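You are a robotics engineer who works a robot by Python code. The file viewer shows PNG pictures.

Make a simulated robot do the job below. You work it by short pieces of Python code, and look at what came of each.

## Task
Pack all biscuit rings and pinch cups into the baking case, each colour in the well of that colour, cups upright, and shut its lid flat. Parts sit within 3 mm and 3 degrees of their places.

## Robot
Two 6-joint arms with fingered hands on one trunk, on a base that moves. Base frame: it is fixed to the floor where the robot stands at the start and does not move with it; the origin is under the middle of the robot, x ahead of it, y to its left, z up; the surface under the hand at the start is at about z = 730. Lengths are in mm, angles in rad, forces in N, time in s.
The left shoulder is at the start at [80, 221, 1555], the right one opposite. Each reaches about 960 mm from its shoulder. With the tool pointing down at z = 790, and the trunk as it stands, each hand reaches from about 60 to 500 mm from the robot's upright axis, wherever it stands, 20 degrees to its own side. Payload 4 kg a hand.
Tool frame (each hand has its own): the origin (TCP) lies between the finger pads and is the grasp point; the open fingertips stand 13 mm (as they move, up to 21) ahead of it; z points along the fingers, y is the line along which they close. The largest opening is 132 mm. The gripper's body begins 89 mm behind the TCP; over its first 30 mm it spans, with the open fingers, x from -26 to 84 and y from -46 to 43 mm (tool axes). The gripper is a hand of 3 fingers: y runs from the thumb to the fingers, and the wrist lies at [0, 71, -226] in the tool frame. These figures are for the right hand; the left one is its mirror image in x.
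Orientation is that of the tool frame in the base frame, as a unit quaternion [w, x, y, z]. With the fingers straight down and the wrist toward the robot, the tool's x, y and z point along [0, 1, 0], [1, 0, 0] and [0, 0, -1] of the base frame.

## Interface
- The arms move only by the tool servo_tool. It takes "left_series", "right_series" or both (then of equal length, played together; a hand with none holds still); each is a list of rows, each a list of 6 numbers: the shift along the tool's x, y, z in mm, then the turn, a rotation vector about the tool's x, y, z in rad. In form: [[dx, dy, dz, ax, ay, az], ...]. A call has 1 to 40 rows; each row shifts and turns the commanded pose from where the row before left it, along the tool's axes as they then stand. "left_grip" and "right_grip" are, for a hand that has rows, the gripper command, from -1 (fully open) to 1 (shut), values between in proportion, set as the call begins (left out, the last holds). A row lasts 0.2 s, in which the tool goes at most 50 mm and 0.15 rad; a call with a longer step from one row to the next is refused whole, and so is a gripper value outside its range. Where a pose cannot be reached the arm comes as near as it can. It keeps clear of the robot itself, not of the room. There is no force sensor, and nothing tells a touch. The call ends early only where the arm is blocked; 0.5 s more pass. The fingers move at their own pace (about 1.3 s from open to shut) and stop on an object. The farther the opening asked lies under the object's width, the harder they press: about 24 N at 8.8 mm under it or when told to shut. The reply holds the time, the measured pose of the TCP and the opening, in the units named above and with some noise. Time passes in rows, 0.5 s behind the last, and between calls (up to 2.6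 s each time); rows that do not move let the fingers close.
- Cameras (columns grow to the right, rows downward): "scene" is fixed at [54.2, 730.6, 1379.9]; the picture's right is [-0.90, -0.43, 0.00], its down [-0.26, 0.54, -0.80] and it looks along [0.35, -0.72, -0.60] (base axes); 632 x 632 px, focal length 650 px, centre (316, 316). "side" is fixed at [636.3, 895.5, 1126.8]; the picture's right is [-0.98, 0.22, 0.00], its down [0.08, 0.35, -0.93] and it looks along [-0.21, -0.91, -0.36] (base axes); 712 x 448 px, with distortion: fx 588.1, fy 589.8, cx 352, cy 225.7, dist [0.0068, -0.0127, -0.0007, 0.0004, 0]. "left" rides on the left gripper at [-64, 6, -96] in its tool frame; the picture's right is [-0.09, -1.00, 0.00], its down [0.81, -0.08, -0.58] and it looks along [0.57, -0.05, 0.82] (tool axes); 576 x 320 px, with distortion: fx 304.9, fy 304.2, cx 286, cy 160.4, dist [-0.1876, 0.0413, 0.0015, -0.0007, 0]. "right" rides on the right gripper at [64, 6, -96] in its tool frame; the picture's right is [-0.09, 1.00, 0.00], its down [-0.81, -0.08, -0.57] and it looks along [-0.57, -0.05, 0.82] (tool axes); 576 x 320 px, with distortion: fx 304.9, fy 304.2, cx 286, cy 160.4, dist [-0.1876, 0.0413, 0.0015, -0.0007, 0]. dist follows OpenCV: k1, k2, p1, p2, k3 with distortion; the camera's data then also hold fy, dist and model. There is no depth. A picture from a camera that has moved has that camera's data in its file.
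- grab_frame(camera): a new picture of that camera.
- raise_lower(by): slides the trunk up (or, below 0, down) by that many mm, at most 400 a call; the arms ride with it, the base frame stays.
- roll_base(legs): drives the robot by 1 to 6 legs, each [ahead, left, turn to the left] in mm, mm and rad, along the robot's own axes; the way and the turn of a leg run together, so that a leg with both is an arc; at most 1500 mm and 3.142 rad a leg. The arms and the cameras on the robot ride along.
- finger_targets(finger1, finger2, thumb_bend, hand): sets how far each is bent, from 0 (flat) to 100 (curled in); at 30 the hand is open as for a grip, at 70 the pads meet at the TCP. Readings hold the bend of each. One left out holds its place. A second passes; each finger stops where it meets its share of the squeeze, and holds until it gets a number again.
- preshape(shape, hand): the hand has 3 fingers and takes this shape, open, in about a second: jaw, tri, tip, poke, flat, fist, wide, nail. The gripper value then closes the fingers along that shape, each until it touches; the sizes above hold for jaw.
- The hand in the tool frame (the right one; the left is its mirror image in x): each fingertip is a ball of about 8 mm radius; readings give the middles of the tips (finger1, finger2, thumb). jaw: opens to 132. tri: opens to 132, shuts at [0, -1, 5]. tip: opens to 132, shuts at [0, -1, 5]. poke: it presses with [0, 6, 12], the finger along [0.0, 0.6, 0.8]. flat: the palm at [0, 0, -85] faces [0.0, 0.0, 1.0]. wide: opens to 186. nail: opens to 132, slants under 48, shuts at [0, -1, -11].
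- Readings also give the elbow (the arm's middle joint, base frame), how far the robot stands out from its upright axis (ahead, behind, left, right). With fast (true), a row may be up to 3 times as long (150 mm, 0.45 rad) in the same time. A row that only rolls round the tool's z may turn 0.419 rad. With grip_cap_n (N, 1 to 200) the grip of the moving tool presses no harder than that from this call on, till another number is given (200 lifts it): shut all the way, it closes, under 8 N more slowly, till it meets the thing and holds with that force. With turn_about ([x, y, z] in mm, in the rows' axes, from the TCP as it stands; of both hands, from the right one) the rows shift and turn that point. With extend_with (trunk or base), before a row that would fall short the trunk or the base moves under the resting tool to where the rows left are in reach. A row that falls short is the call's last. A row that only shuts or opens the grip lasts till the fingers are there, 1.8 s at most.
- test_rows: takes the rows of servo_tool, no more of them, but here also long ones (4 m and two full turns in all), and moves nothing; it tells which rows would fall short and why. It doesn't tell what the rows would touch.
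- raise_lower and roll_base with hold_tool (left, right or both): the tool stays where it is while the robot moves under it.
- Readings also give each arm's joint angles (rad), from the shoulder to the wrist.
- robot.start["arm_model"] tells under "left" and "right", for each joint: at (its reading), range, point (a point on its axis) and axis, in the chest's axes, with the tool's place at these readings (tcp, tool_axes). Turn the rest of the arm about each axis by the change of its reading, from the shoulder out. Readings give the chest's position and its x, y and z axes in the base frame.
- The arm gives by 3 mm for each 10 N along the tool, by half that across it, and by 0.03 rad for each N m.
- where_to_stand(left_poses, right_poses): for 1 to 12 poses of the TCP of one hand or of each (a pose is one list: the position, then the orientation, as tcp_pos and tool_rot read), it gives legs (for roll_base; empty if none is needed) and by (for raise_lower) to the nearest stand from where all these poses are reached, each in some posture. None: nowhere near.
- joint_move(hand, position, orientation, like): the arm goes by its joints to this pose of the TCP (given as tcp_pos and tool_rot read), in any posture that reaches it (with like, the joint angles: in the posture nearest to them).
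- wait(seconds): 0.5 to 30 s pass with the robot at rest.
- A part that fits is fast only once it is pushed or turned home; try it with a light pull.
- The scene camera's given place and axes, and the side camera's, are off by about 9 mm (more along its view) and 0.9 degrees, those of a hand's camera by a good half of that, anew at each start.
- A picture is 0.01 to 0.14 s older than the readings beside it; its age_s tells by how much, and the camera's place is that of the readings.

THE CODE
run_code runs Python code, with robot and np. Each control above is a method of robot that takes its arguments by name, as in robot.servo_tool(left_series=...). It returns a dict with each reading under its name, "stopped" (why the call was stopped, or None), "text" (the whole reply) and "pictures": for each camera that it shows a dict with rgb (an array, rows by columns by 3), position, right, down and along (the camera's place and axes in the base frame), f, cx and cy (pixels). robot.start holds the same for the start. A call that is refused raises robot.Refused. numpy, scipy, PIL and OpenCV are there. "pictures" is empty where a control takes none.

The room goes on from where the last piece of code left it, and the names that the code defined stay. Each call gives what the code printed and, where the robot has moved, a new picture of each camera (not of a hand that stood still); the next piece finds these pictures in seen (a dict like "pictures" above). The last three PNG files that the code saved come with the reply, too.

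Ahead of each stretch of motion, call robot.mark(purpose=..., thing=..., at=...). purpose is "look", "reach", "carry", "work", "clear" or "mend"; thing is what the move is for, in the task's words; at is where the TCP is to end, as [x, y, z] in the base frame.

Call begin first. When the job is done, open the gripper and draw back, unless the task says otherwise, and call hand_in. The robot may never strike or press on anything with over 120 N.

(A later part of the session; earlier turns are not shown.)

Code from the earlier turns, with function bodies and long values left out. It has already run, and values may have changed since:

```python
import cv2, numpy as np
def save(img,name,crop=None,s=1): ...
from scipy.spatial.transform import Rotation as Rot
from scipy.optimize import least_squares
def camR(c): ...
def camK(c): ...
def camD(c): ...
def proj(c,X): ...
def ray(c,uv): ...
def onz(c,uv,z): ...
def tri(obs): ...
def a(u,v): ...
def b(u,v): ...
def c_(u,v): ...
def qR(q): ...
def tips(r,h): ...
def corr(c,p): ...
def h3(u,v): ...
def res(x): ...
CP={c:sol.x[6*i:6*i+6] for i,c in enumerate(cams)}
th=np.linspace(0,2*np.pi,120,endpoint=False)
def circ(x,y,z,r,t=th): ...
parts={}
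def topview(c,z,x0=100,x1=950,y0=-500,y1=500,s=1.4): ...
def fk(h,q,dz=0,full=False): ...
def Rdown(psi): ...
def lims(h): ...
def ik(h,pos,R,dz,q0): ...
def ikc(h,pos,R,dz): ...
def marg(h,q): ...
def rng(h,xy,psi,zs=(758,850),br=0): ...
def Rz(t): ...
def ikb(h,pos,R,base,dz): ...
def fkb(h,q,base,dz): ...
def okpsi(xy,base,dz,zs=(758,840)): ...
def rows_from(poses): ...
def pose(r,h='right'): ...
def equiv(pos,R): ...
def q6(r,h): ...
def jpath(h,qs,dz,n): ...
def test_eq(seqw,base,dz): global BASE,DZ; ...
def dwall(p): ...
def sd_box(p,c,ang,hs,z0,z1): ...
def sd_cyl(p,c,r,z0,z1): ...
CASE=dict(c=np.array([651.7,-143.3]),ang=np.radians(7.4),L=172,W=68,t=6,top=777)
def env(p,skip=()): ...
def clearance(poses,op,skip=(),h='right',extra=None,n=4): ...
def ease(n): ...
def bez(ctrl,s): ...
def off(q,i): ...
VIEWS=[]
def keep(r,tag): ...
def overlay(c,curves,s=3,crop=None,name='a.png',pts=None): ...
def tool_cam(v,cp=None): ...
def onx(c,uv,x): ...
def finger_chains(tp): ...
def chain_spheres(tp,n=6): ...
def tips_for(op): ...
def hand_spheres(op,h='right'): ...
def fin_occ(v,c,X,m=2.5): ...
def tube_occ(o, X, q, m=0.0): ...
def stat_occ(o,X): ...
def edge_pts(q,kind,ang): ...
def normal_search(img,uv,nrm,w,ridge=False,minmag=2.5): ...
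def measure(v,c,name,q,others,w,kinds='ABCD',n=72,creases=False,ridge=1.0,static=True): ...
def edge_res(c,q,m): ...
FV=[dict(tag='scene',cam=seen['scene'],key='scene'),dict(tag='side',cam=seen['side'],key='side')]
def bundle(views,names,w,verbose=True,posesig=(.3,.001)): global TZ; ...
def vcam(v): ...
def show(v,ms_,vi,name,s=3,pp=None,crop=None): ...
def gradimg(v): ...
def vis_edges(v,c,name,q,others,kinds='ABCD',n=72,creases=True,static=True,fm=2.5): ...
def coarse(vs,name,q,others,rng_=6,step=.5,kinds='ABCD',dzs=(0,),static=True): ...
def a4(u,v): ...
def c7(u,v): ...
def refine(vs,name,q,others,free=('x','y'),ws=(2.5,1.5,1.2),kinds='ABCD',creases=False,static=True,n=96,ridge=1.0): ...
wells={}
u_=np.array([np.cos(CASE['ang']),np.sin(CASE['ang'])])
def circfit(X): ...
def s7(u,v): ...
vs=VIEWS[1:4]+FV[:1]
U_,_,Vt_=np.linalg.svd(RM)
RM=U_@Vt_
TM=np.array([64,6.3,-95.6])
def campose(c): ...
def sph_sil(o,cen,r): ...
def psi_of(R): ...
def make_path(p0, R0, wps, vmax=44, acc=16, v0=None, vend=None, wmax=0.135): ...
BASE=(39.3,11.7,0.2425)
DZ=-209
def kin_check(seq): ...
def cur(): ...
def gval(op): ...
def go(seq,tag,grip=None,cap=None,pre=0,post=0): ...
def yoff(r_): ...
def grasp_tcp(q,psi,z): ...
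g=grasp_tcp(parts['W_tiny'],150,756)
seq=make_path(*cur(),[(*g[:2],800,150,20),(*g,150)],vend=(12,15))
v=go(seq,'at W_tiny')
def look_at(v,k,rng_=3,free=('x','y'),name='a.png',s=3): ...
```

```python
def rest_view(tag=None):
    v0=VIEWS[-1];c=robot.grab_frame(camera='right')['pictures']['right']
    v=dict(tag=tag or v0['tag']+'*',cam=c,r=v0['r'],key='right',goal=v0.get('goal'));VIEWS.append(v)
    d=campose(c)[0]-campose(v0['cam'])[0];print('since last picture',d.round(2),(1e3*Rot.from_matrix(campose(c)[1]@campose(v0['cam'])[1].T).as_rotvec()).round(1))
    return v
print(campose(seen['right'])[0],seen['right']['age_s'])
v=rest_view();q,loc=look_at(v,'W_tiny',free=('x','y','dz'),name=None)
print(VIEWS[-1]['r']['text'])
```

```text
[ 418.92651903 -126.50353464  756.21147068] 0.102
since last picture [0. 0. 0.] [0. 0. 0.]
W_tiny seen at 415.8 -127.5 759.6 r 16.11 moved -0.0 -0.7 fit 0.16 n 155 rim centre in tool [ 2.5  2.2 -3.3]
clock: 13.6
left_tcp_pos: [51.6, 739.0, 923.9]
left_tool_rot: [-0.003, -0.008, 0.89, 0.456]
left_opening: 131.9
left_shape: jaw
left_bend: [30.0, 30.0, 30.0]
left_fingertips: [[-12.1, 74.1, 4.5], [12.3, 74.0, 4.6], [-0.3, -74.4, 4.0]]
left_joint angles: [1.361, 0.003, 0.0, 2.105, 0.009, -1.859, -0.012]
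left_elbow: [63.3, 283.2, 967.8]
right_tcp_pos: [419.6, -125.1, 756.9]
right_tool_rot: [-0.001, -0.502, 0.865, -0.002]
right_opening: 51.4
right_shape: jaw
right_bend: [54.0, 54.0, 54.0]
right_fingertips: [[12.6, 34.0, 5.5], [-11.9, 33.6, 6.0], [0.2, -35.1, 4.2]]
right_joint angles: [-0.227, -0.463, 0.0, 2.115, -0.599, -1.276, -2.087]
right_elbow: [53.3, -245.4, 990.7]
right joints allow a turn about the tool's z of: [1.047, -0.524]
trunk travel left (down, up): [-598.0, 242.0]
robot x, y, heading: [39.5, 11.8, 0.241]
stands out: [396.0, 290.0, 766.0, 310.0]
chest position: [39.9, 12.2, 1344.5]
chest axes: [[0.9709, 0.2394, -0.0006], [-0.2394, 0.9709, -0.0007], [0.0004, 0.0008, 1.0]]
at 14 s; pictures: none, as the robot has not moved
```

```python
def cur():
    v=VIEWS[-1];p1,R1=campose(v['cam']);p2,R2=pose(v['r'])
    return (p1+p2)/2,Rot.from_rotvec(.35*Rot.from_matrix(R2@R1.T).as_rotvec()).as_matrix()@R1
def close_on(k,loc,cap=6,depth=None):
    p,R=cur();d=np.array([loc[0]-.3,loc[1]-yoff(parts[k]['r']),0 if depth is None else loc[2]+depth])
    if np.linalg.norm(d)<0.8: d*=0
    seq=[(p,R),(p+R@d,R)]
    return go(seq,'grip '+k,grip=1,cap=cap,post=3)
v=close_on('W_tiny',loc)
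print(v['r']['right_fingertips'],v['r']['right_bend'])
q,loc=look_at(v,'W_tiny',free=('x','y','dz'))
```

```text
[grip W_tiny] rows 4 stop None tcp [ 417.  -127.1  757.4] err [-0.1  0.   0.8] rot [ 3.9 -1.2 -1.2] read-cam [ 0.3 -0.4 -0.4] open 25.3 chest 1344.5 t 15.0
[[12.3, 20.7, 4.9], [-12.8, 21.0, 5.6], [-0.3, -21.6, 4.0]] [62.0, 62.0, 62.0]
W_tiny seen at 415.1 -126.0 761.9 r 16.11 moved -0.7 0.9 fit 0.2 n 117 rim centre in tool [ 0.2  1.7 -4.1]
at 15 s; pictures: scene, right, side, a.png
```

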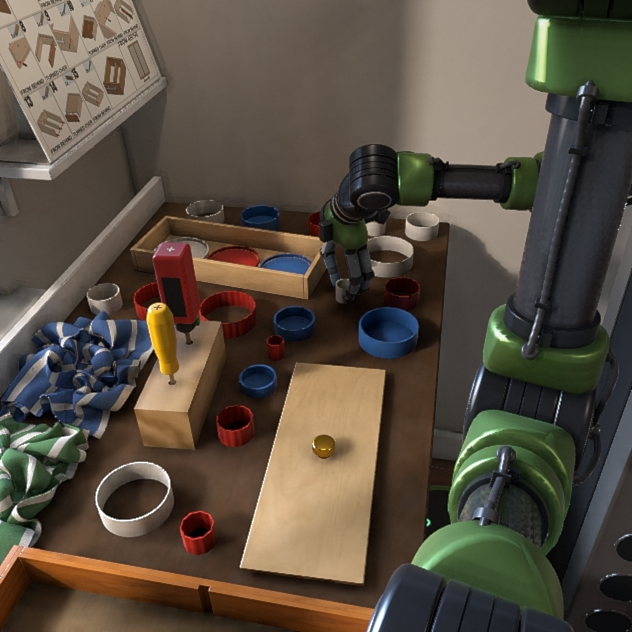

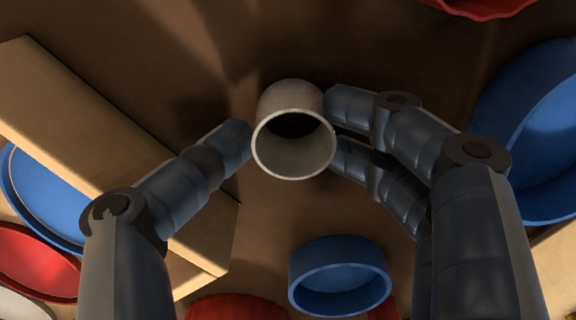

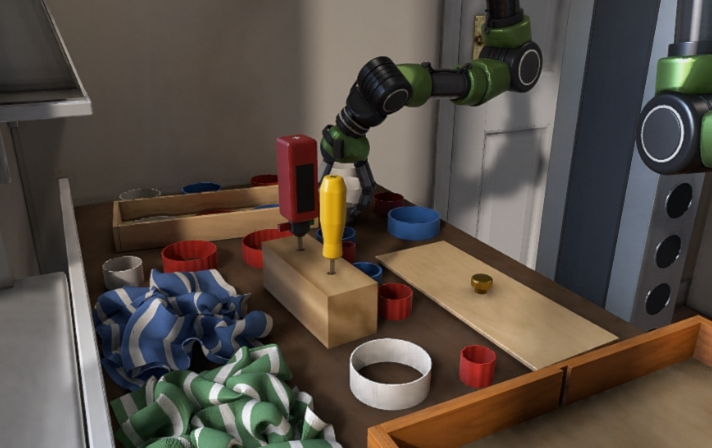

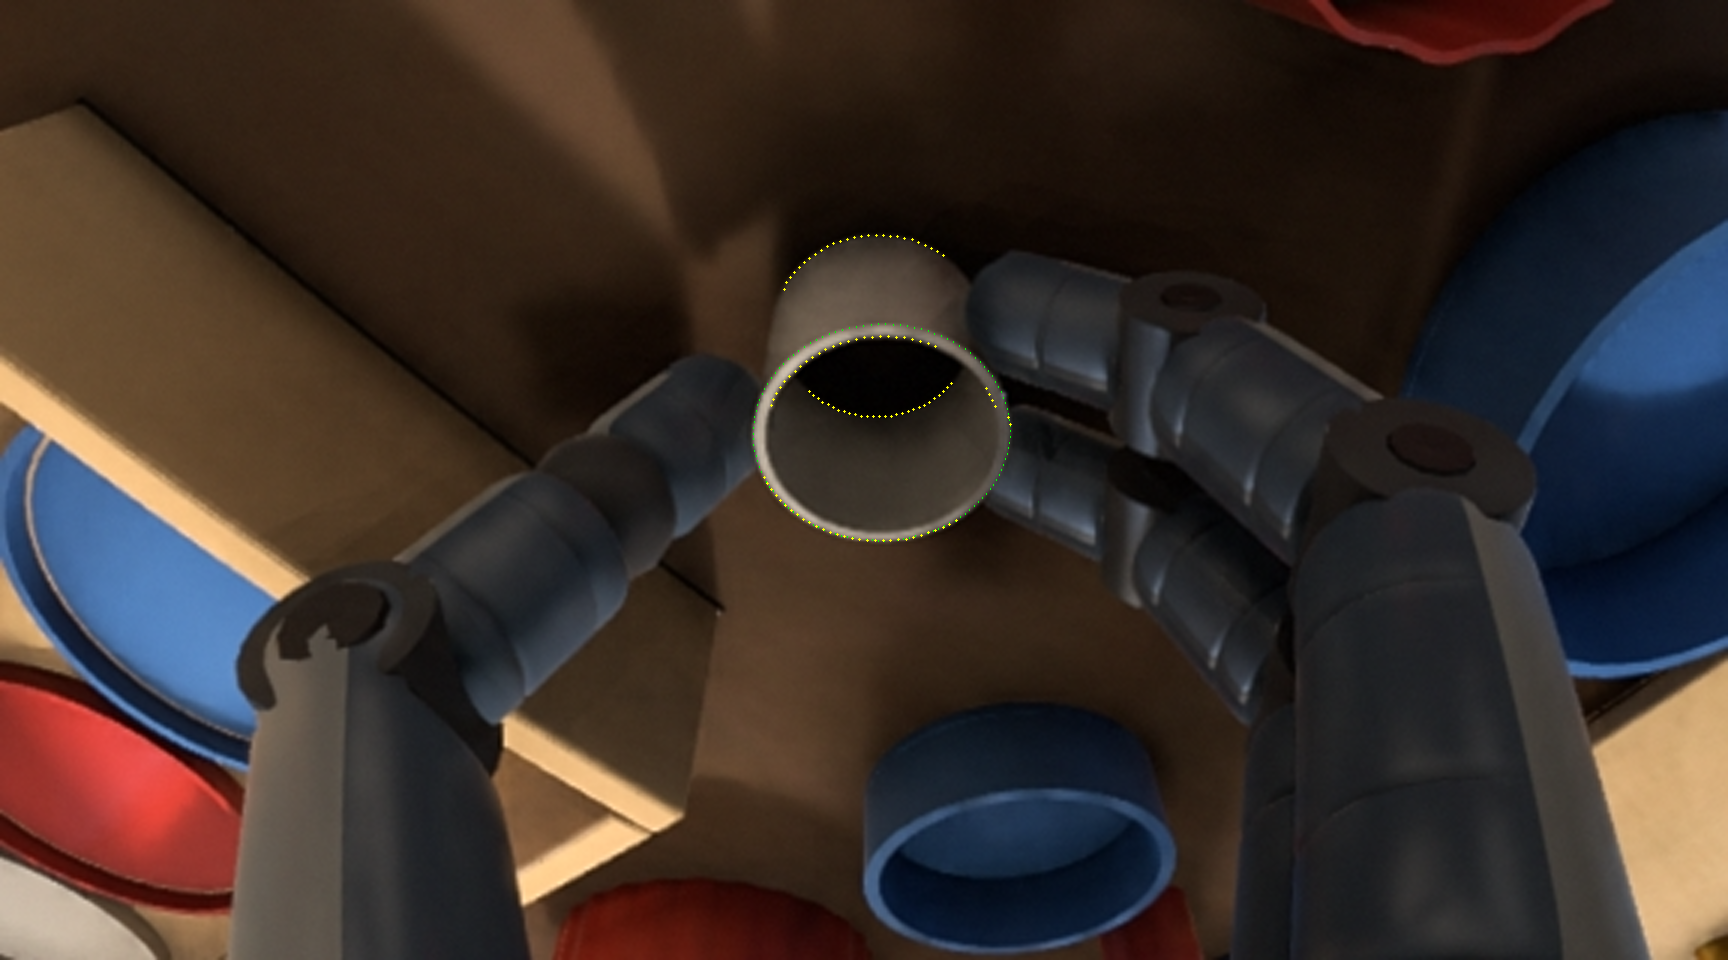

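```python
def edge_pts(q,kind,ang):
    r=q['r']-(q['t'] if kind in'BD' else q['t']/2 if kind=='M' else 0);z=q['z'] if kind in'ABM' else q.get('zb',730)
    if kind=='D': z=q.get('zi',z)
    if q.get('tx',0) or q.get('ty',0):
        return circ(0,0,z-q['z'],r,ang)@Rot.from_rotvec([q.get('tx',0),q.get('ty',0),0]).as_matrix().T+[q['x'],q['y'],q['z']]
    return circ(q['x'],q['y'],z,r,ang)
HELD={}
def held_model(v,k):
    p,R=campose(v['cam']);c=p+R@HELD['loc'];h=HELD['h'];q=dict(HELD['q'],x=c[0],y=c[1],z=c[2],zb=c[2]-h,tx=0.,ty=0.)
    if 'zi' in q: q['zi']=q['zb']+3.5
    return q
def held_spheres():
    q=HELD['q'];l=HELD['loc'];t=np.linspace(0,2*np.pi,24,endpoint=False)
    return np.vstack([np.c_[l[0]+(q['r']-2)*np.cos(t),l[1]+(q['r']-2)*np.sin(t),np.full(24,l[2]+dz),np.full(24,2)] for dz in(2,HELD['h']-2)])
def take(k,loc):
    q=parts.pop(k);HELD.clear();HELD.update(k=k,q=q,loc=np.array(loc),h=q['z']-q['zb'])
def measure_held(v,name=None,free=('x','y','dz','tx','ty')):
    k=HELD['k'];q0=held_model(v,k);q,m_,e=refine([v],k,q0,{},free=('x','y','dz'),ws=(3,2),static=False)
    q,m_,e=refine([v],k,q,{},free=free,ws=(1.5,1.2),static=False)
    p,R=campose(v['cam']);loc=R.T@(np.array([q['x'],q['y'],q['z']])-p)
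    print('held',k,'rim',np.round([q['x'],q['y'],q['z']],1),'tilt deg',np.degrees([q['tx'],q['ty']]).round(1),'in tool',loc.round(1),'fit',round(e,2),'n',sum(len(m['ang']) for m in m_))
    HELD['loc']=loc;return q,m_
take('W_tiny',loc)
NEST={'W':[],'R':[],'B':[]}
def tcp_for(xy,zbottom,psi):
    R=Rdown(psi);return np.r_[xy,zbottom+HELD['h']]-R@HELD['loc']
w=wells['W'];g=tcp_for([w['x'],w['y']],762,142);p,R=cur()
seq=make_path(p,R,[(*p[:2],838,150,35),(*g[:2],838,142,35),(*g,142)],v0=(14,8))
print(len(seq),kin_check(seq),clearance(seq[3:],26,extra=held_spheres()))
robot.mark(purpose='carry',thing='smallest white biscuit ring',at=tcp_for([w['x'],w['y']],737,142).round().tolist())
v=go(seq,'hover W_tiny')
qh,mh=measure_held(v)
overlay(vcam(v),[edge_pts(qh,'A',th)]+[edge_pts(q,kd,th) for q in wells.values() for kd in 'AD'],s=3,name='a.png')
save(v['cam']['rgb'],'b.png',(130,0,450,220),5)
```

```text
14 joint margin 0.27, max joint step 0.19, min elbow bend 1.18 [('case', (26.5, 10)), ('table', (32.0, 10)), ('shelf', (48.5, 8)), ('R_dark', (73.9, 0))]
[hover W_tiny] rows 13 stop None tcp [ 759.4 -130.5  785.3] err [-1.8 -0.9 -2.7] rot [2.  0.1 1.7] read-cam [-0.6  0.4 -0.4] open 25.9 chest 1345.1 t 18.9
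held W_tiny rim [ 758.9 -130.   790.6] tilt deg [-0.1 -0.2] in tool [-0.1  1.4 -5. ] fit 0.17 n 100
at 19 s; pictures: scene, right, side, a.png, b.png
```

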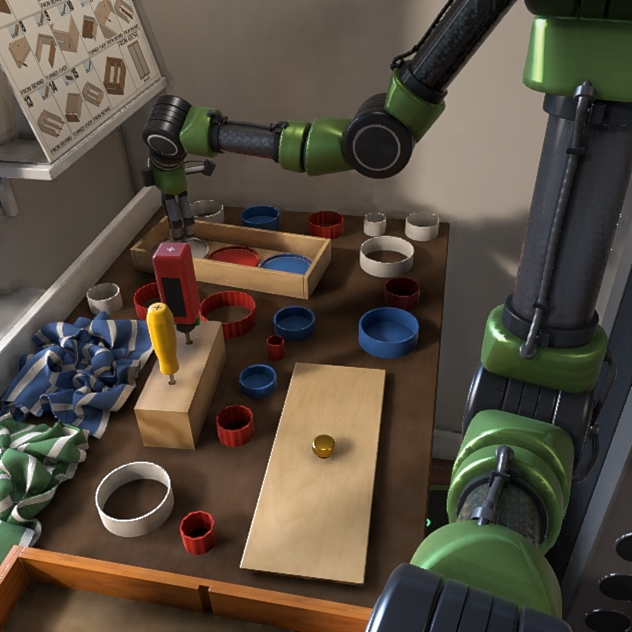

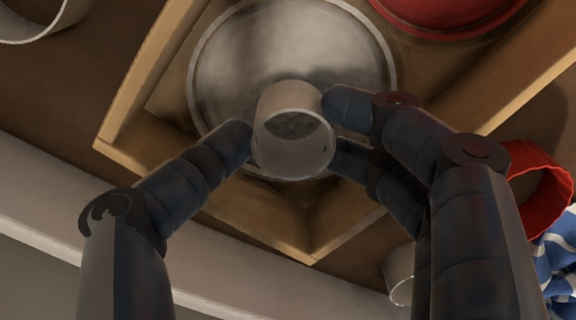

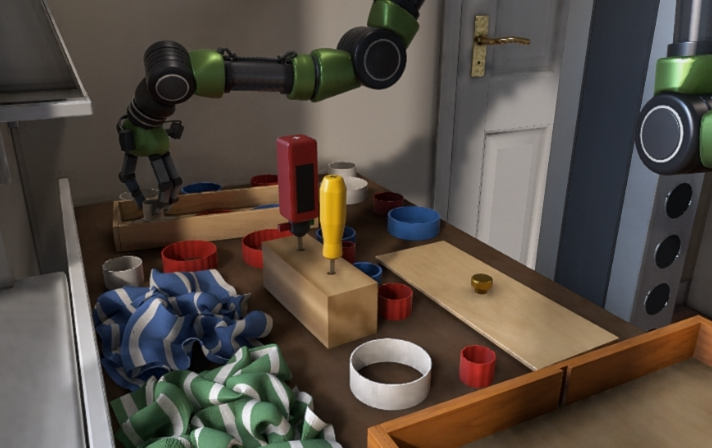

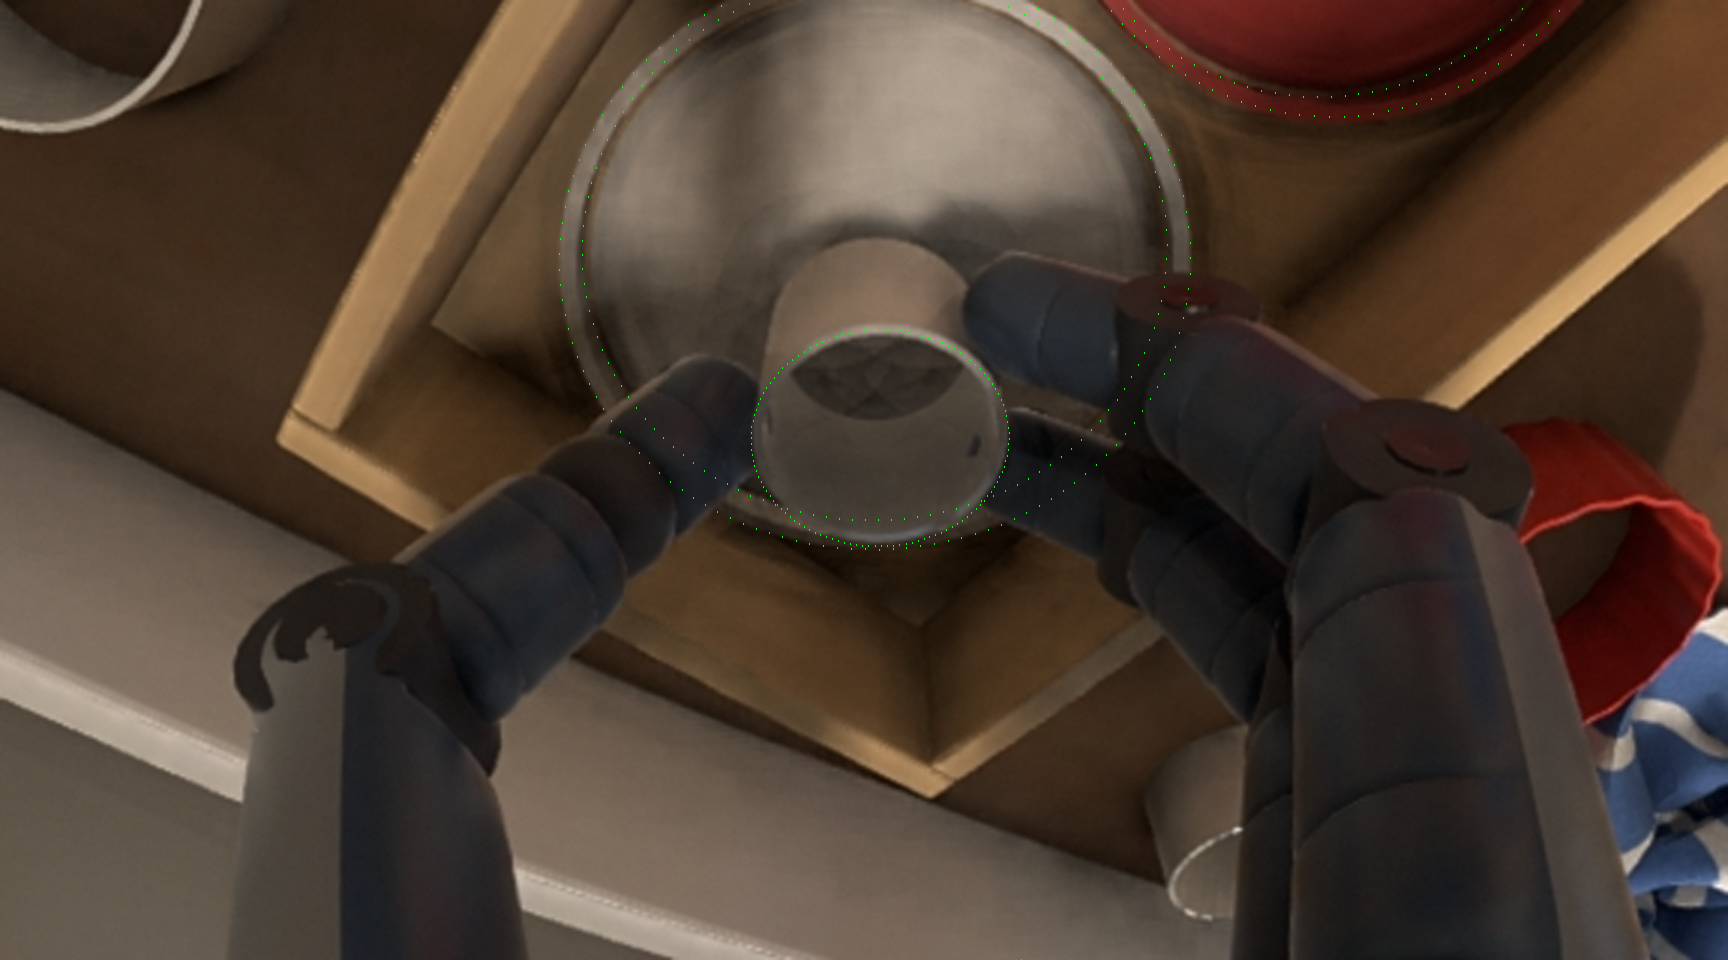

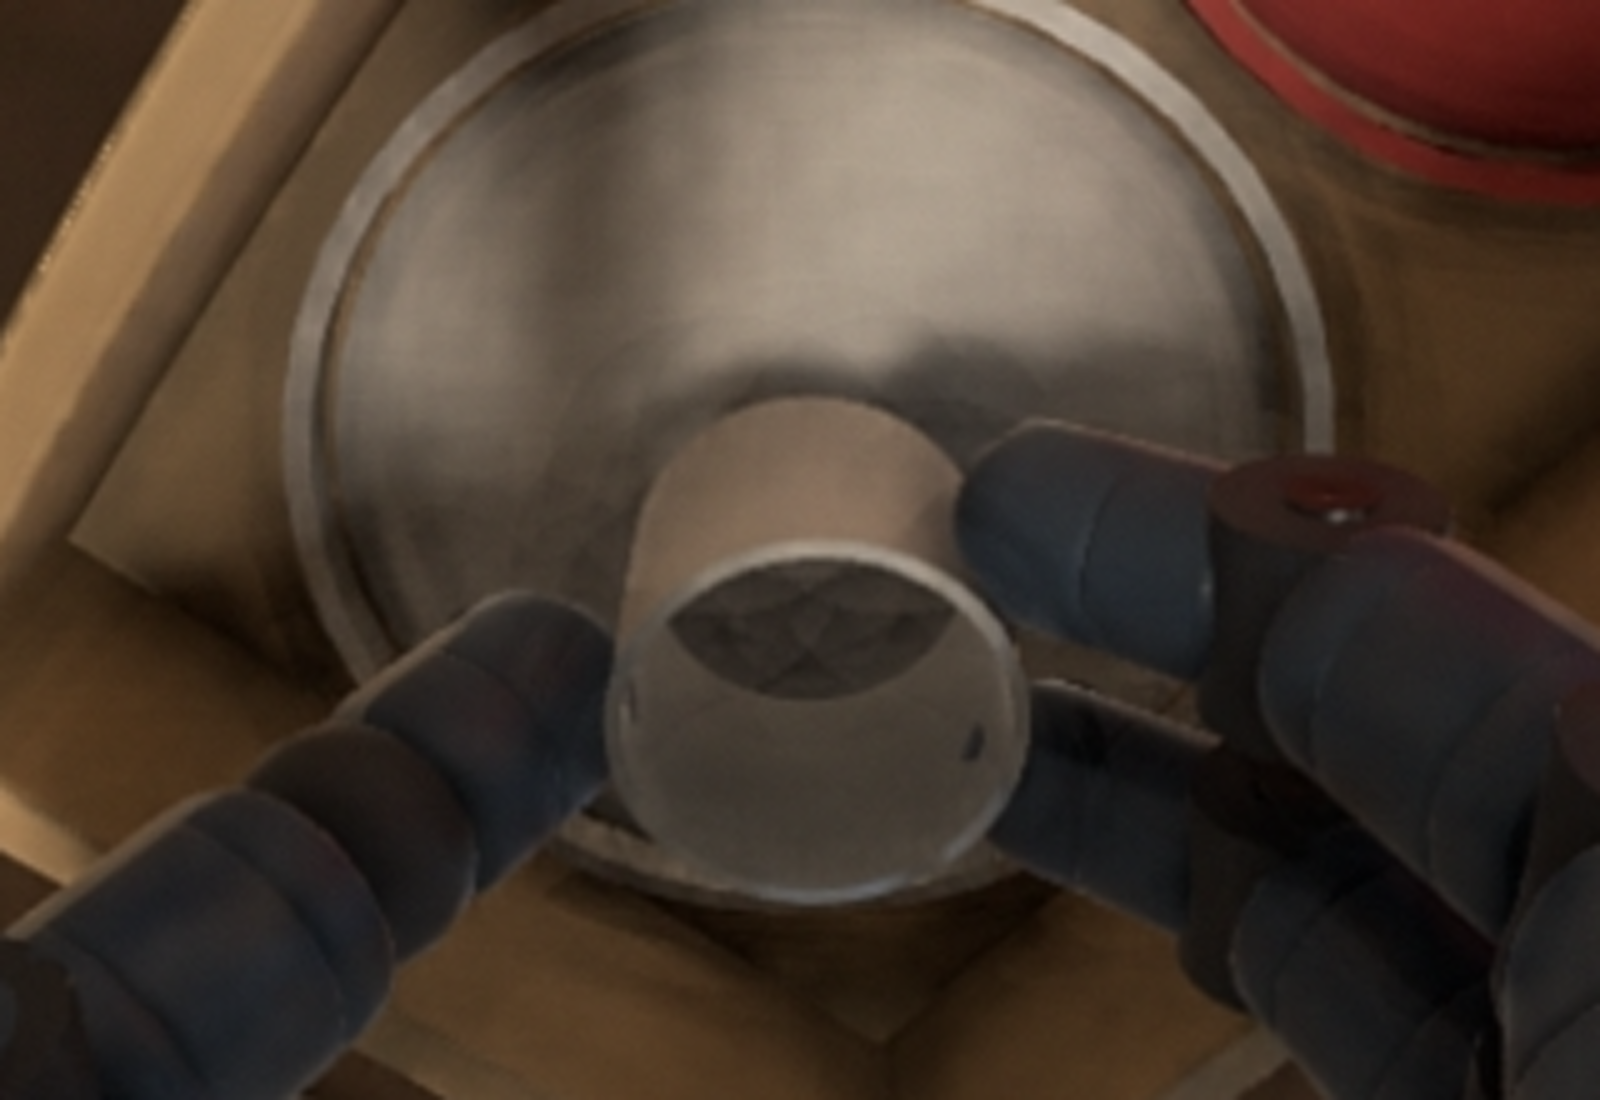

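```python
VIEWS[-1]['scene']=seen['scene'];VIEWS[-1]['side']=seen['side']
CASE.update(floor=736.5,t=6.0,zb=730.)
def case_pts(cs,kind,s):
    # s in [0,4) round the rectangle
    inn=kind in('ti','fl');L=cs['L']-cs['t']*inn;W=cs['W']-cs['t']*inn;z={'to':cs['top'],'ti':cs['top'],'fl':cs['floor'],'bo':cs['zb']}[kind]
    cor=np.array([[L,W],[-L,W],[-L,-W],[L,-W],[L,W]]);i=np.floor(s).astype(int);f=(s-i)[:,None]
    q=cor[i]*(1-f)+cor[i+1]*f;ca,sa=np.cos(cs['ang']),np.sin(cs['ang'])
    return np.c_[q@np.array([[ca,sa],[-sa,ca]])+cs['c'],np.full(len(s),z)]
SS=np.r_[np.linspace(.02,.98,60),1+np.linspace(.06,.94,26),2+np.linspace(.02,.98,60),3+np.linspace(.06,.94,26)]
def occ2(o,X,m=0.0,start=2.5):
    d=o-X;d=d/np.linalg.norm(d,axis=1)[:,None];ts=np.r_[np.arange(start,80,1.5),np.arange(80,420,6)]
    pts=(X[:,None]+d[:,None]*ts[None,:,None]).reshape(-1,3);e=env(pts,skip=list(parts))
    a_=e['case'].reshape(len(X),-1);far=ts>9
    return (a_.min(1)<m)|(a_[:,far].min(1)<1.0)|(np.min([e[k] for k in('block','redtool','yellow','cloth')],axis=0).reshape(len(X),-1).min(1)<1)
def measure_case(v,w,others,kinds=('to','ti','fl','bo')):
    c=vcam(v);o=c['position'];img=v['cam']['rgb'].astype(np.float32);H,W=img.shape[:2];out=[]
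    for kind in kinds:
        X=case_pts(CASE,kind,SS);qq=(X-o)@camR(c).T;ok=(qq[:,2]>20)&(np.hypot(qq[:,0],qq[:,1])<1.2*qq[:,2])
        uv=proj(c,X);ok&=(uv[:,0]>3)&(uv[:,0]<W-4)&(uv[:,1]>3)&(uv[:,1]<H-4)&~fin_occ(v,c,X)
        for q2 in others: ok&=~tube_occ(o,X+[0,0,.3],q2,1.0)
        if ok.any(): ok[ok]&=~occ2(o,X[ok])
        if not ok.any(): continue
        tg=proj(c,case_pts(CASE,kind,SS+.002))-uv;tg/=np.linalg.norm(tg,axis=1)[:,None];nrm=np.c_[tg[:,1],-tg[:,0]]
        off,good,mag=normal_search(img,uv[ok],nrm[ok],w,minmag=4)
        if good.any(): out.append(dict(name='case',kind=kind,s=SS[ok][good],uv=(uv[ok]+nrm[ok]*off[:,None])[good],n=nrm[ok][good]))
    return out
def case_res(c,cs,m): return ((proj(c,case_pts(cs,m['kind'],m['s']))-m['uv'])*m['n']).sum(1)
for k in wells: wells[k].update(t=2.5,z=743.5,zb=736.5)
wells['B'].update(x=543.6,y=-156,r=51);wells['R'].update(x=651.4,y=-142.7,r=50.7);wells['W'].update(x=759.8,y=-129.2,r=53.8)
def bundle_case(views,w,verbose=True):
    ms=[]
    for vi,v in enumerate(views):
        oth=dict(v.get('objs',{}))
        for m in measure_case(v,w,list(oth.values())+list(wells.values())): m['vi']=vi;ms.append(m)
        for k in wells:
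            for m in measure(v,vcam(v),k,wells[k],oth,w,kinds='AB' if v.get('close') else 'A',creases=v.get('close',False),n=96): m['vi']=vi;ms.append(m)
    ck=['ang','L','W','t','top','floor'];hv=[i for i,v in enumerate(views) if v['key']=='right']
    x0=np.r_[CASE['c'],[CASE[k] for k in ck],wells['W']['t'],wells['W']['z'],np.concatenate([[wells[k]['x'],wells[k]['y'],wells[k]['r']] for k in wells]),np.concatenate([views[i].get('dp',np.zeros(6)) for i in hv])]
    def un(x):
        cs=dict(CASE,c=x[:2],**dict(zip(ck,x[2:8])));ww={k:dict(wells[k],x=x[10+3*i],y=x[11+3*i],r=x[12+3*i],t=x[8],z=x[9],zb=x[7]) for i,k in enumerate(wells)}
        return cs,ww,{i:x[19+6*n:25+6*n] for n,i in enumerate(hv)}
    def f(x):
        cs,ww,dp=un(x);cc=[corr(v['cam'],CP[v['key']]+dp.get(i,0)) for i,v in enumerate(views)]
        r=np.concatenate([case_res(cc[m['vi']],cs,m) if m['name']=='case' else edge_res(cc[m['vi']],ww[m['name']],m) for m in ms])/.6
        return np.r_[np.sign(r)*np.sqrt(np.log1p(r**2))*.6,np.concatenate([d/np.repeat([.6,.0012],3) for d in dp.values()]),(x-x0)*1e-3]
    s=least_squares(f,x0,x_scale='jac',max_nfev=12);cs,ww,dp=un(s.x);CASE.update(cs);wells.update(ww)
    for i in hv: views[i]['dp']=dp[i]
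    if verbose:
        print({k:np.round(v_ if k!='ang' else np.degrees(v_),2) for k,v_ in CASE.items()})
        for k in wells:
            q=wells[k];d=np.array([q['x'],q['y']])-CASE['c'];print(k,{a_:round(float(b_),2) for a_,b_ in q.items()},(Rz(-CASE['ang'])[:2,:2]@d).round(2))
        for i in hv: print(views[i]['tag'],(dp[i]*[1,1,1,1e3,1e3,1e3]).round(2))
    return ms
vh=VIEWS[-1];vh['close']=True;vh['objs']={'held':qh}
cv=[VIEWS[1],VIEWS[2],VIEWS[3],VIEWS[4],vh]+FV
for w in(3,2,1.5,1.2): ms=bundle_case(cv,w,w<1.3)
for i,nm in((4,'a.png'),(2,'b.png')):
    overlay(vcam(cv[i]),[edge_pts(q,kd,th) for q in wells.values() for kd in 'AB']+[case_pts(CASE,kd,SS) for kd in('to','ti','fl')],s=3,name=nm,pts=np.vstack([m['uv'] for m in ms if m['vi']==i]))
```

```text
{'c': array([ 652.17, -142.6 ]), 'ang': np.float64(7.14), 'L': np.float64(173.05), 'W': np.float64(67.88), 't': np.float64(7.53), 'top': np.float64(775.99), 'floor': np.float64(737.15), 'zb': np.float64(730.0)}
B {'x': 542.89, 'y': -156.17, 'r': 49.54, 't': 2.89, 'z': 743.81, 'zb': 737.15} [-110.11    0.12]
R {'x': 652.19, 'y': -142.51, 'r': 50.1, 't': 2.89, 'z': 743.81, 'zb': 737.15} [0.03 0.08]
W {'x': 760.24, 'y': -129.12, 'r': 53.59, 't': 2.89, 'z': 743.81, 'zb': 737.15} [ 1.0891e+02 -6.0000e-02]
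high [-0.35  0.35  0.23 -0.29 -0.17  0.33]
low [-0.15 -0.13 -0.39 -0.14 -0.38  0.07]
pre W_tiny [-0.77  0.17  0.14  1.65  0.76  1.14]
at W_tiny [ 0.13  0.24 -0.14 -0.05  0.23  0.29]
hover W_tiny [-0.52 -0.22  0.15  0.03 -0.28 -0.3 ]
at 19 s; pictures: a.png, b.png
```

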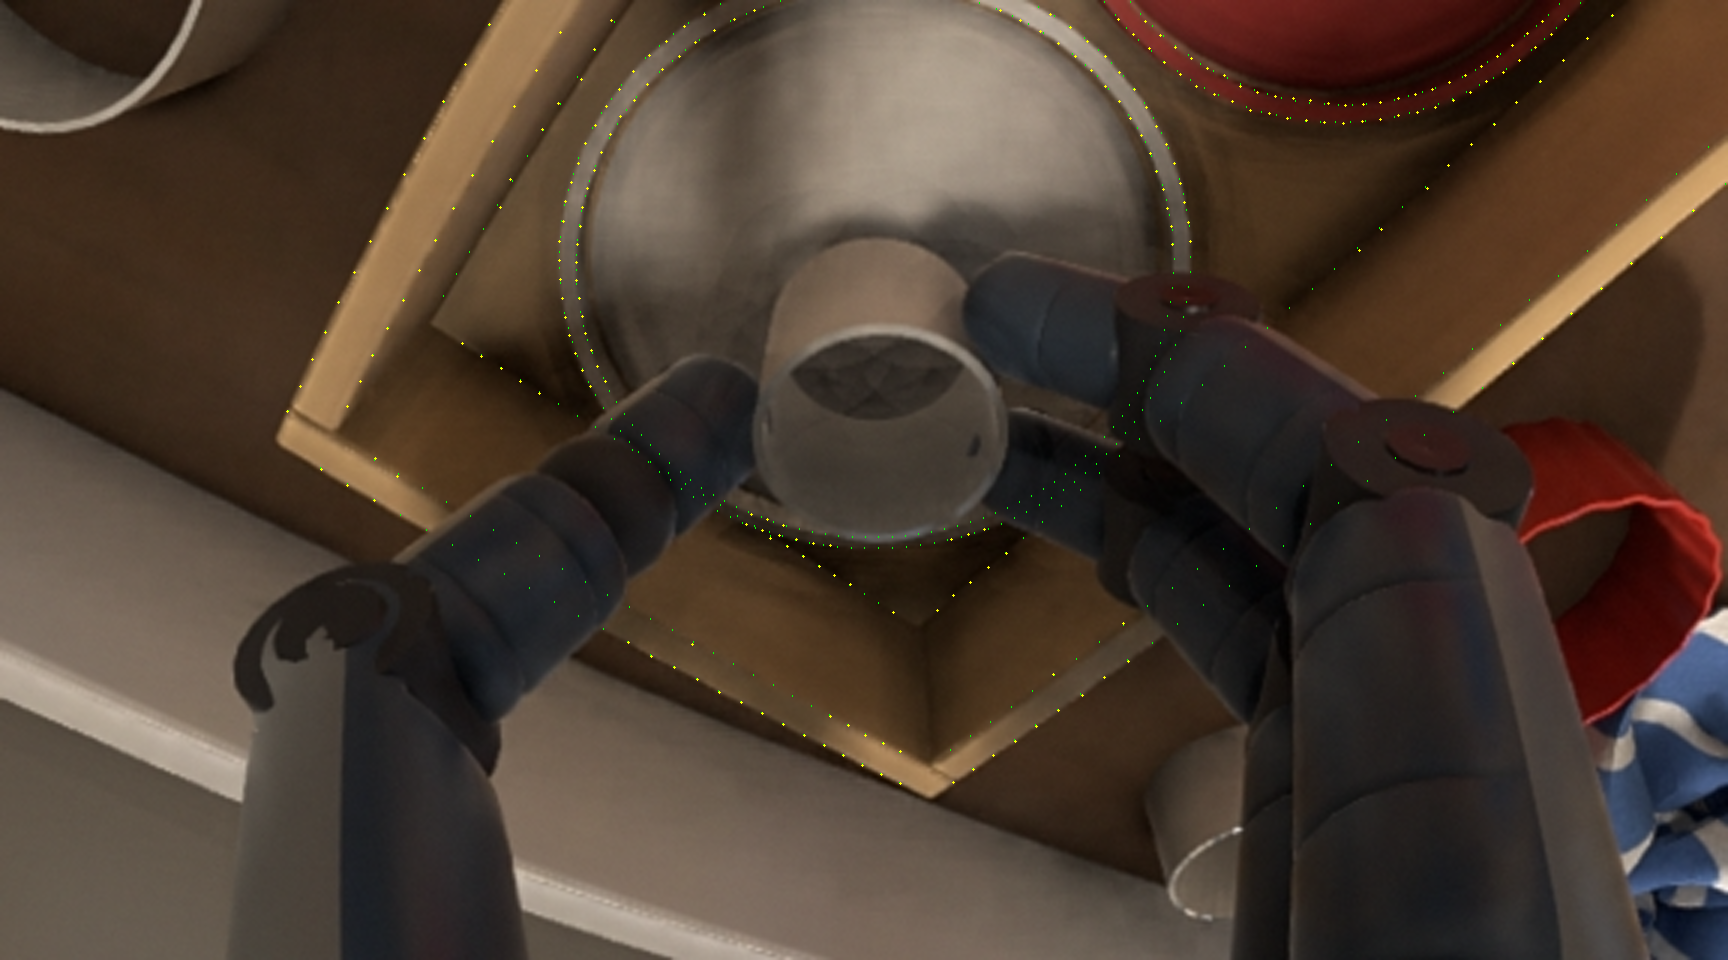

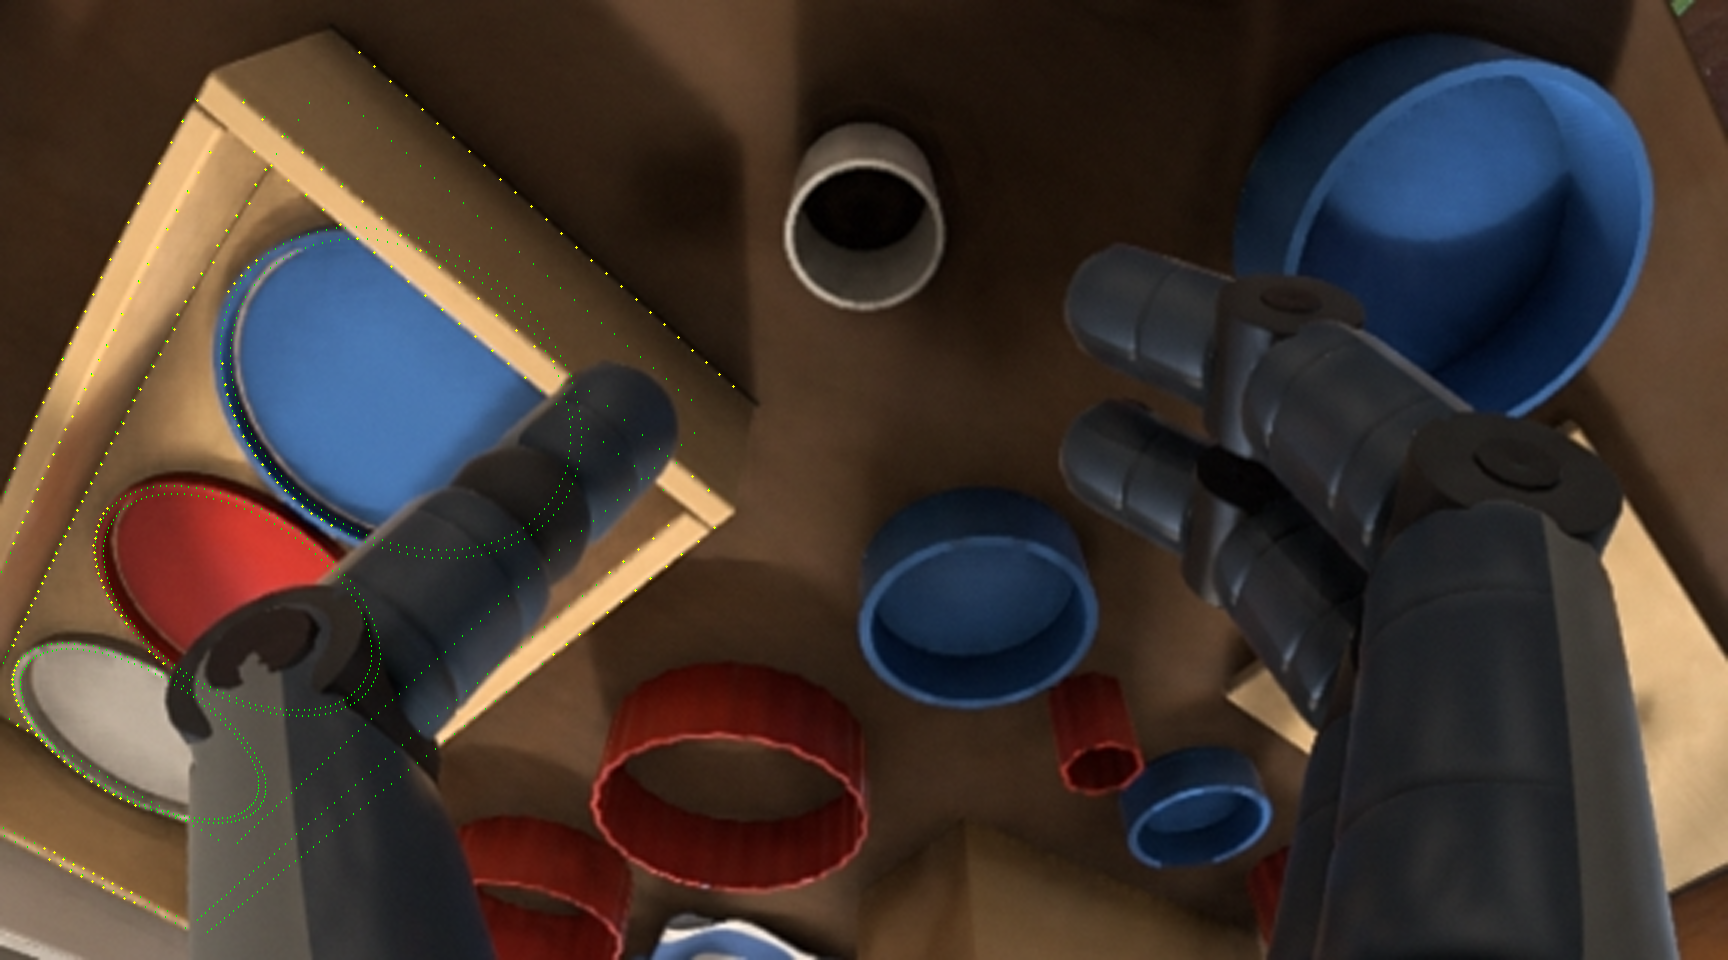

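```python
FLOOR=737.6
def measure_well(v,c,others,free=('x','y','dz')):
    w=wells[c];q=coarse([v],c,w,others,2.5,kinds='AB',dzs=(-1,0,1))
    q,m_,e=refine([v],c,q,others,free=free,ws=(1.5,1.2,1.2),kinds='AB',creases=True,n=144)
    print('well',c,'seen shift',np.round([q['x']-w['x'],q['y']-w['y'],q['z']-w['z']],1),'fit',round(e,2),'n',sum(len(m['ang']) for m in m_))
    return q,m_
def nest_objs(): return {f'{c}{i}':q for c in NEST for i,q in enumerate(NEST[c])}
def bottom_centre(q): X=edge_pts(q,'C',th);return X.mean(0)
def rel(v,name='a.png',free=('x','y','dz')):
    c=HELD['k'][0];qh,mh=measure_held(v);qw,mw=measure_well(v,c,dict(nest_objs(),held=qh),free)
    b_=bottom_centre(qh);d=np.array([qw['x']-b_[0],qw['y']-b_[1],qw['z']-wells[c]['z']+FLOOR-b_[2]])
    print('to go',d.round(1))
    if name: overlay(vcam(v),[edge_pts(qh,'A',th),edge_pts(qw,'A',th)],s=4,crop=(90,0,490,260),name=name,pts=np.vstack([m['uv'] for m in mh+mw]))
    return d,qh,qw
def descend(d,tag,psi=None):
    p,R=cur();ps=psi_of(R) if psi is None else psi
    lat=np.hypot(d[0],d[1]);wps=[(p[0]+d[0],p[1]+d[1],p[2]-min(3,-d[2]/3),ps,2)] if lat>.3 else []
    seq=make_path(p,R,wps+[(*(p+d),ps)],vmax=12,acc=6,v0=(3,3),vend=(5,4))
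    return go(seq,tag)
d,qh,qw=rel(vh,None)
v=descend(d,'down W_tiny',142)
d,qh,qw=rel(v)
```

```text
held W_tiny rim [ 759.2 -130.5  790.4] tilt deg [-0.  -0.2] in tool [ 0.1  0.8 -4.8] fit 0.16 n 99
well W seen shift [-0.   0.  -0.1] fit 0.11 n 130
to go [  0.9   1.4 -22.9]
[down W_tiny] rows 5 stop None tcp [ 760.5 -129.3  763.5] err [ 0.2 -0.2  1.1] rot [ 1.4 -0.6 -6.6] read-cam [-0.   0.1  0. ] open 25.8 chest 1345.1 t 20.1
held W_tiny rim [ 759.1 -128.4  767.5] tilt deg [ 0.2 -1.1] in tool [ 0.1  1.8 -4.1] fit 0.07 n 116
well W seen shift [-0.5  1.6 -0.5] fit 0.13 n 166
to go [ 0.1  0.8 -0.3]
at 20 s; pictures: scene, right, side, a.png
```

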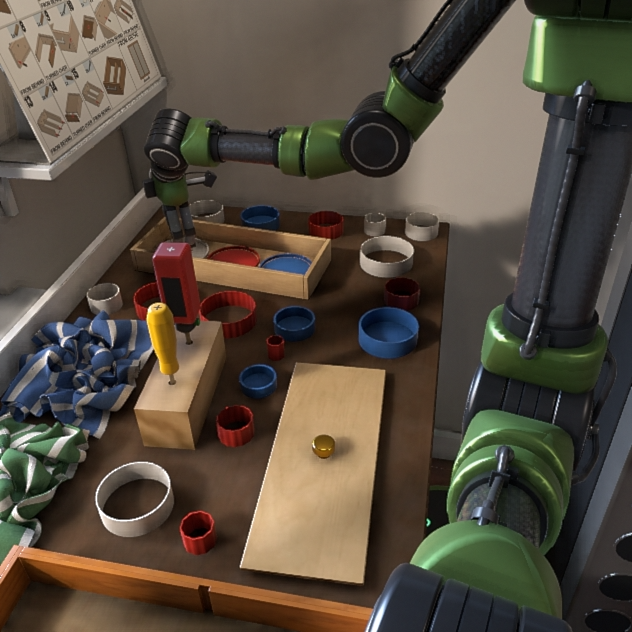

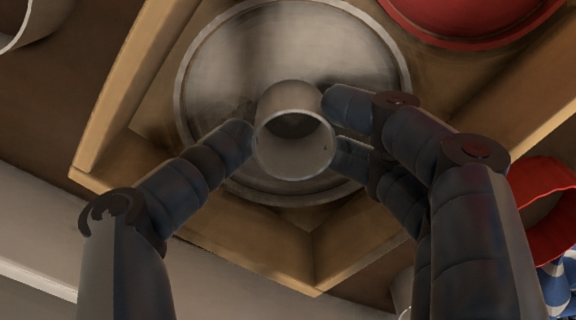

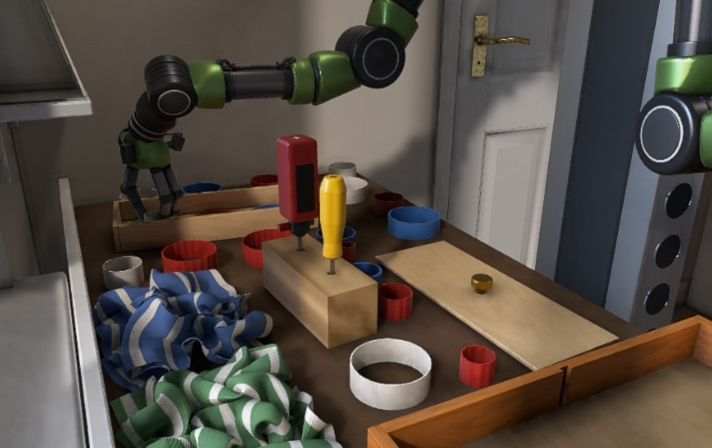

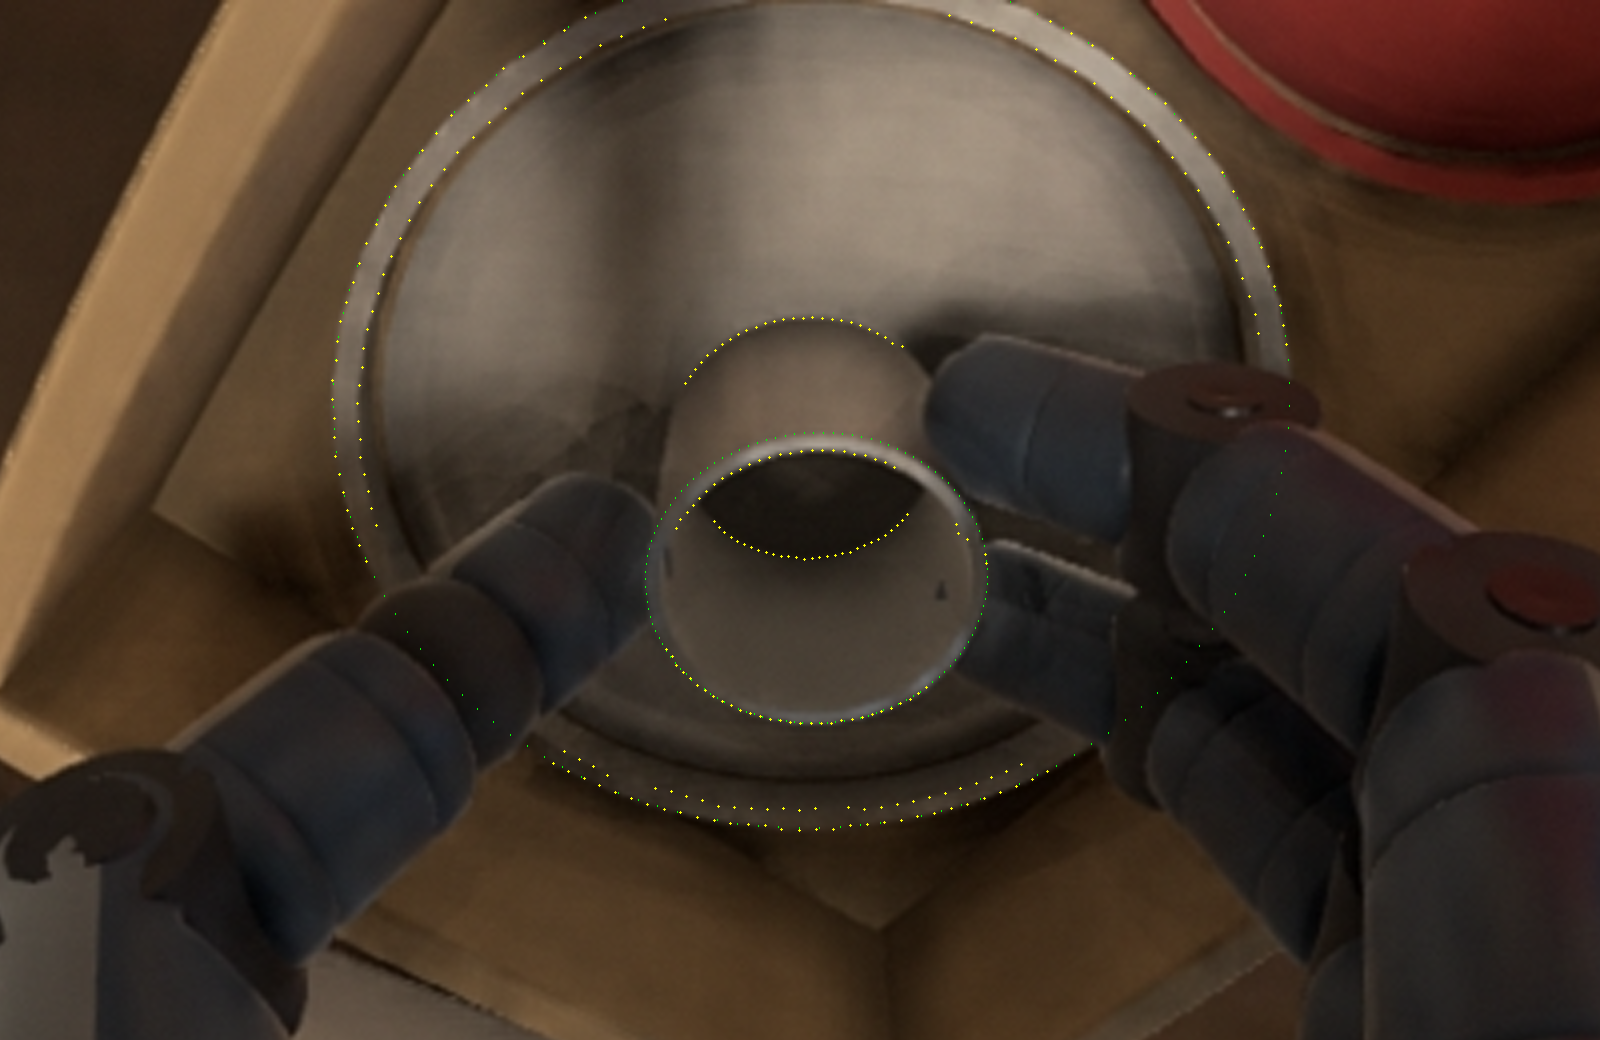

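```python
def release(op,zup=812,pre=2,tag=None):
    p,R=cur();k=HELD['k'];c=k[0];w=wells[c]
    q=dict(HELD['q'],x=w['x'],y=w['y'],zb=FLOOR+HELD.get('up',0),z=FLOOR+HELD.get('up',0)+HELD['h'],name=k)
    if 'zi' in q: q['zi']=q['zb']+3.5
    NEST[c].append(q);HELD.clear()
    seq=make_path(p,R,[(p[0],p[1],zup,psi_of(R))],v0=(8,8))
    robot.mark(purpose='clear',thing=thing(k),at=seq[-1][0].round().tolist())
    return go(seq,tag or 'left '+k,grip=gval(op),pre=pre)
def thing(k): return {'W':'white biscuit ring','R':'red biscuit ring','B':'blue pinch cup'}[k[0]]
def check_nest(v,c,name='a.png',which=None):
    objs=nest_objs();qw,mw=measure_well(v,c,objs);sh=np.array([qw['x']-wells[c]['x'],qw['y']-wells[c]['y'],qw['z']-wells[c]['z']]);pts=[m['uv'] for m in mw];cv_=[]
    S_=lambda q:dict(q,x=q['x']+sh[0],y=q['y']+sh[1],z=q['z']+sh[2],zb=q['zb']+sh[2])
    for i,q in enumerate(NEST[c]):
        if which is not None and i not in which: continue
        oth={k:S_(o) for k,o in objs.items() if k!=f'{c}{i}'};last=i==len(NEST[c])-1
        q2=coarse([v],'n',S_(q),oth,2 if last else 1,step=.25,kinds='AB');q2,m_,e=refine([v],'n',q2,oth,free=('x','y'),ws=(1.2,1.0),kinds='AB',creases=True)
        if q2 is None: print(q['name'],'not seen');continue
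        q3,_,e3=refine([v],'n',q2,oth,free=('x','y','dz'),ws=(1.0,),kinds='AB',creases=True)
        q.update(x=q2['x']-sh[0],y=q2['y']-sh[1]);pts+=[m['uv'] for m in m_];cv_.append(edge_pts(q2,'A',th))
        print(' ',q['name'],'off centre',np.round([q2['x']-qw['x'],q2['y']-qw['y']],1),'fit',round(e,2),'| z free: off',np.round([q3['x']-qw['x'],q3['y']-qw['y'],q3['z']-q2['z']],1),round(e3,2))
    if name: overlay(vcam(v),cv_,s=4,crop=(110,0,470,230),name=name,pts=np.vstack(pts))
v=release(60)
check_nest(v,'W')
```

```text
[left W_tiny] rows 6 stop None tcp [ 760.6 -129.3  812.3] err [0.1 0.  0.3] rot [1.8 0.3 1.7] read-cam [-0.1  1.2  0.7] open 61.0 chest 1345.1 t 22.9
well W seen shift [-0.4  1.1 -0.4] fit 0.11 n 206
  W_tiny off centre [-0.4 -0.8] fit 0.21 | z free: off [-0.5 -0.8  0.1] 0.22
at 23 s; pictures: scene, right, side, a.png
```

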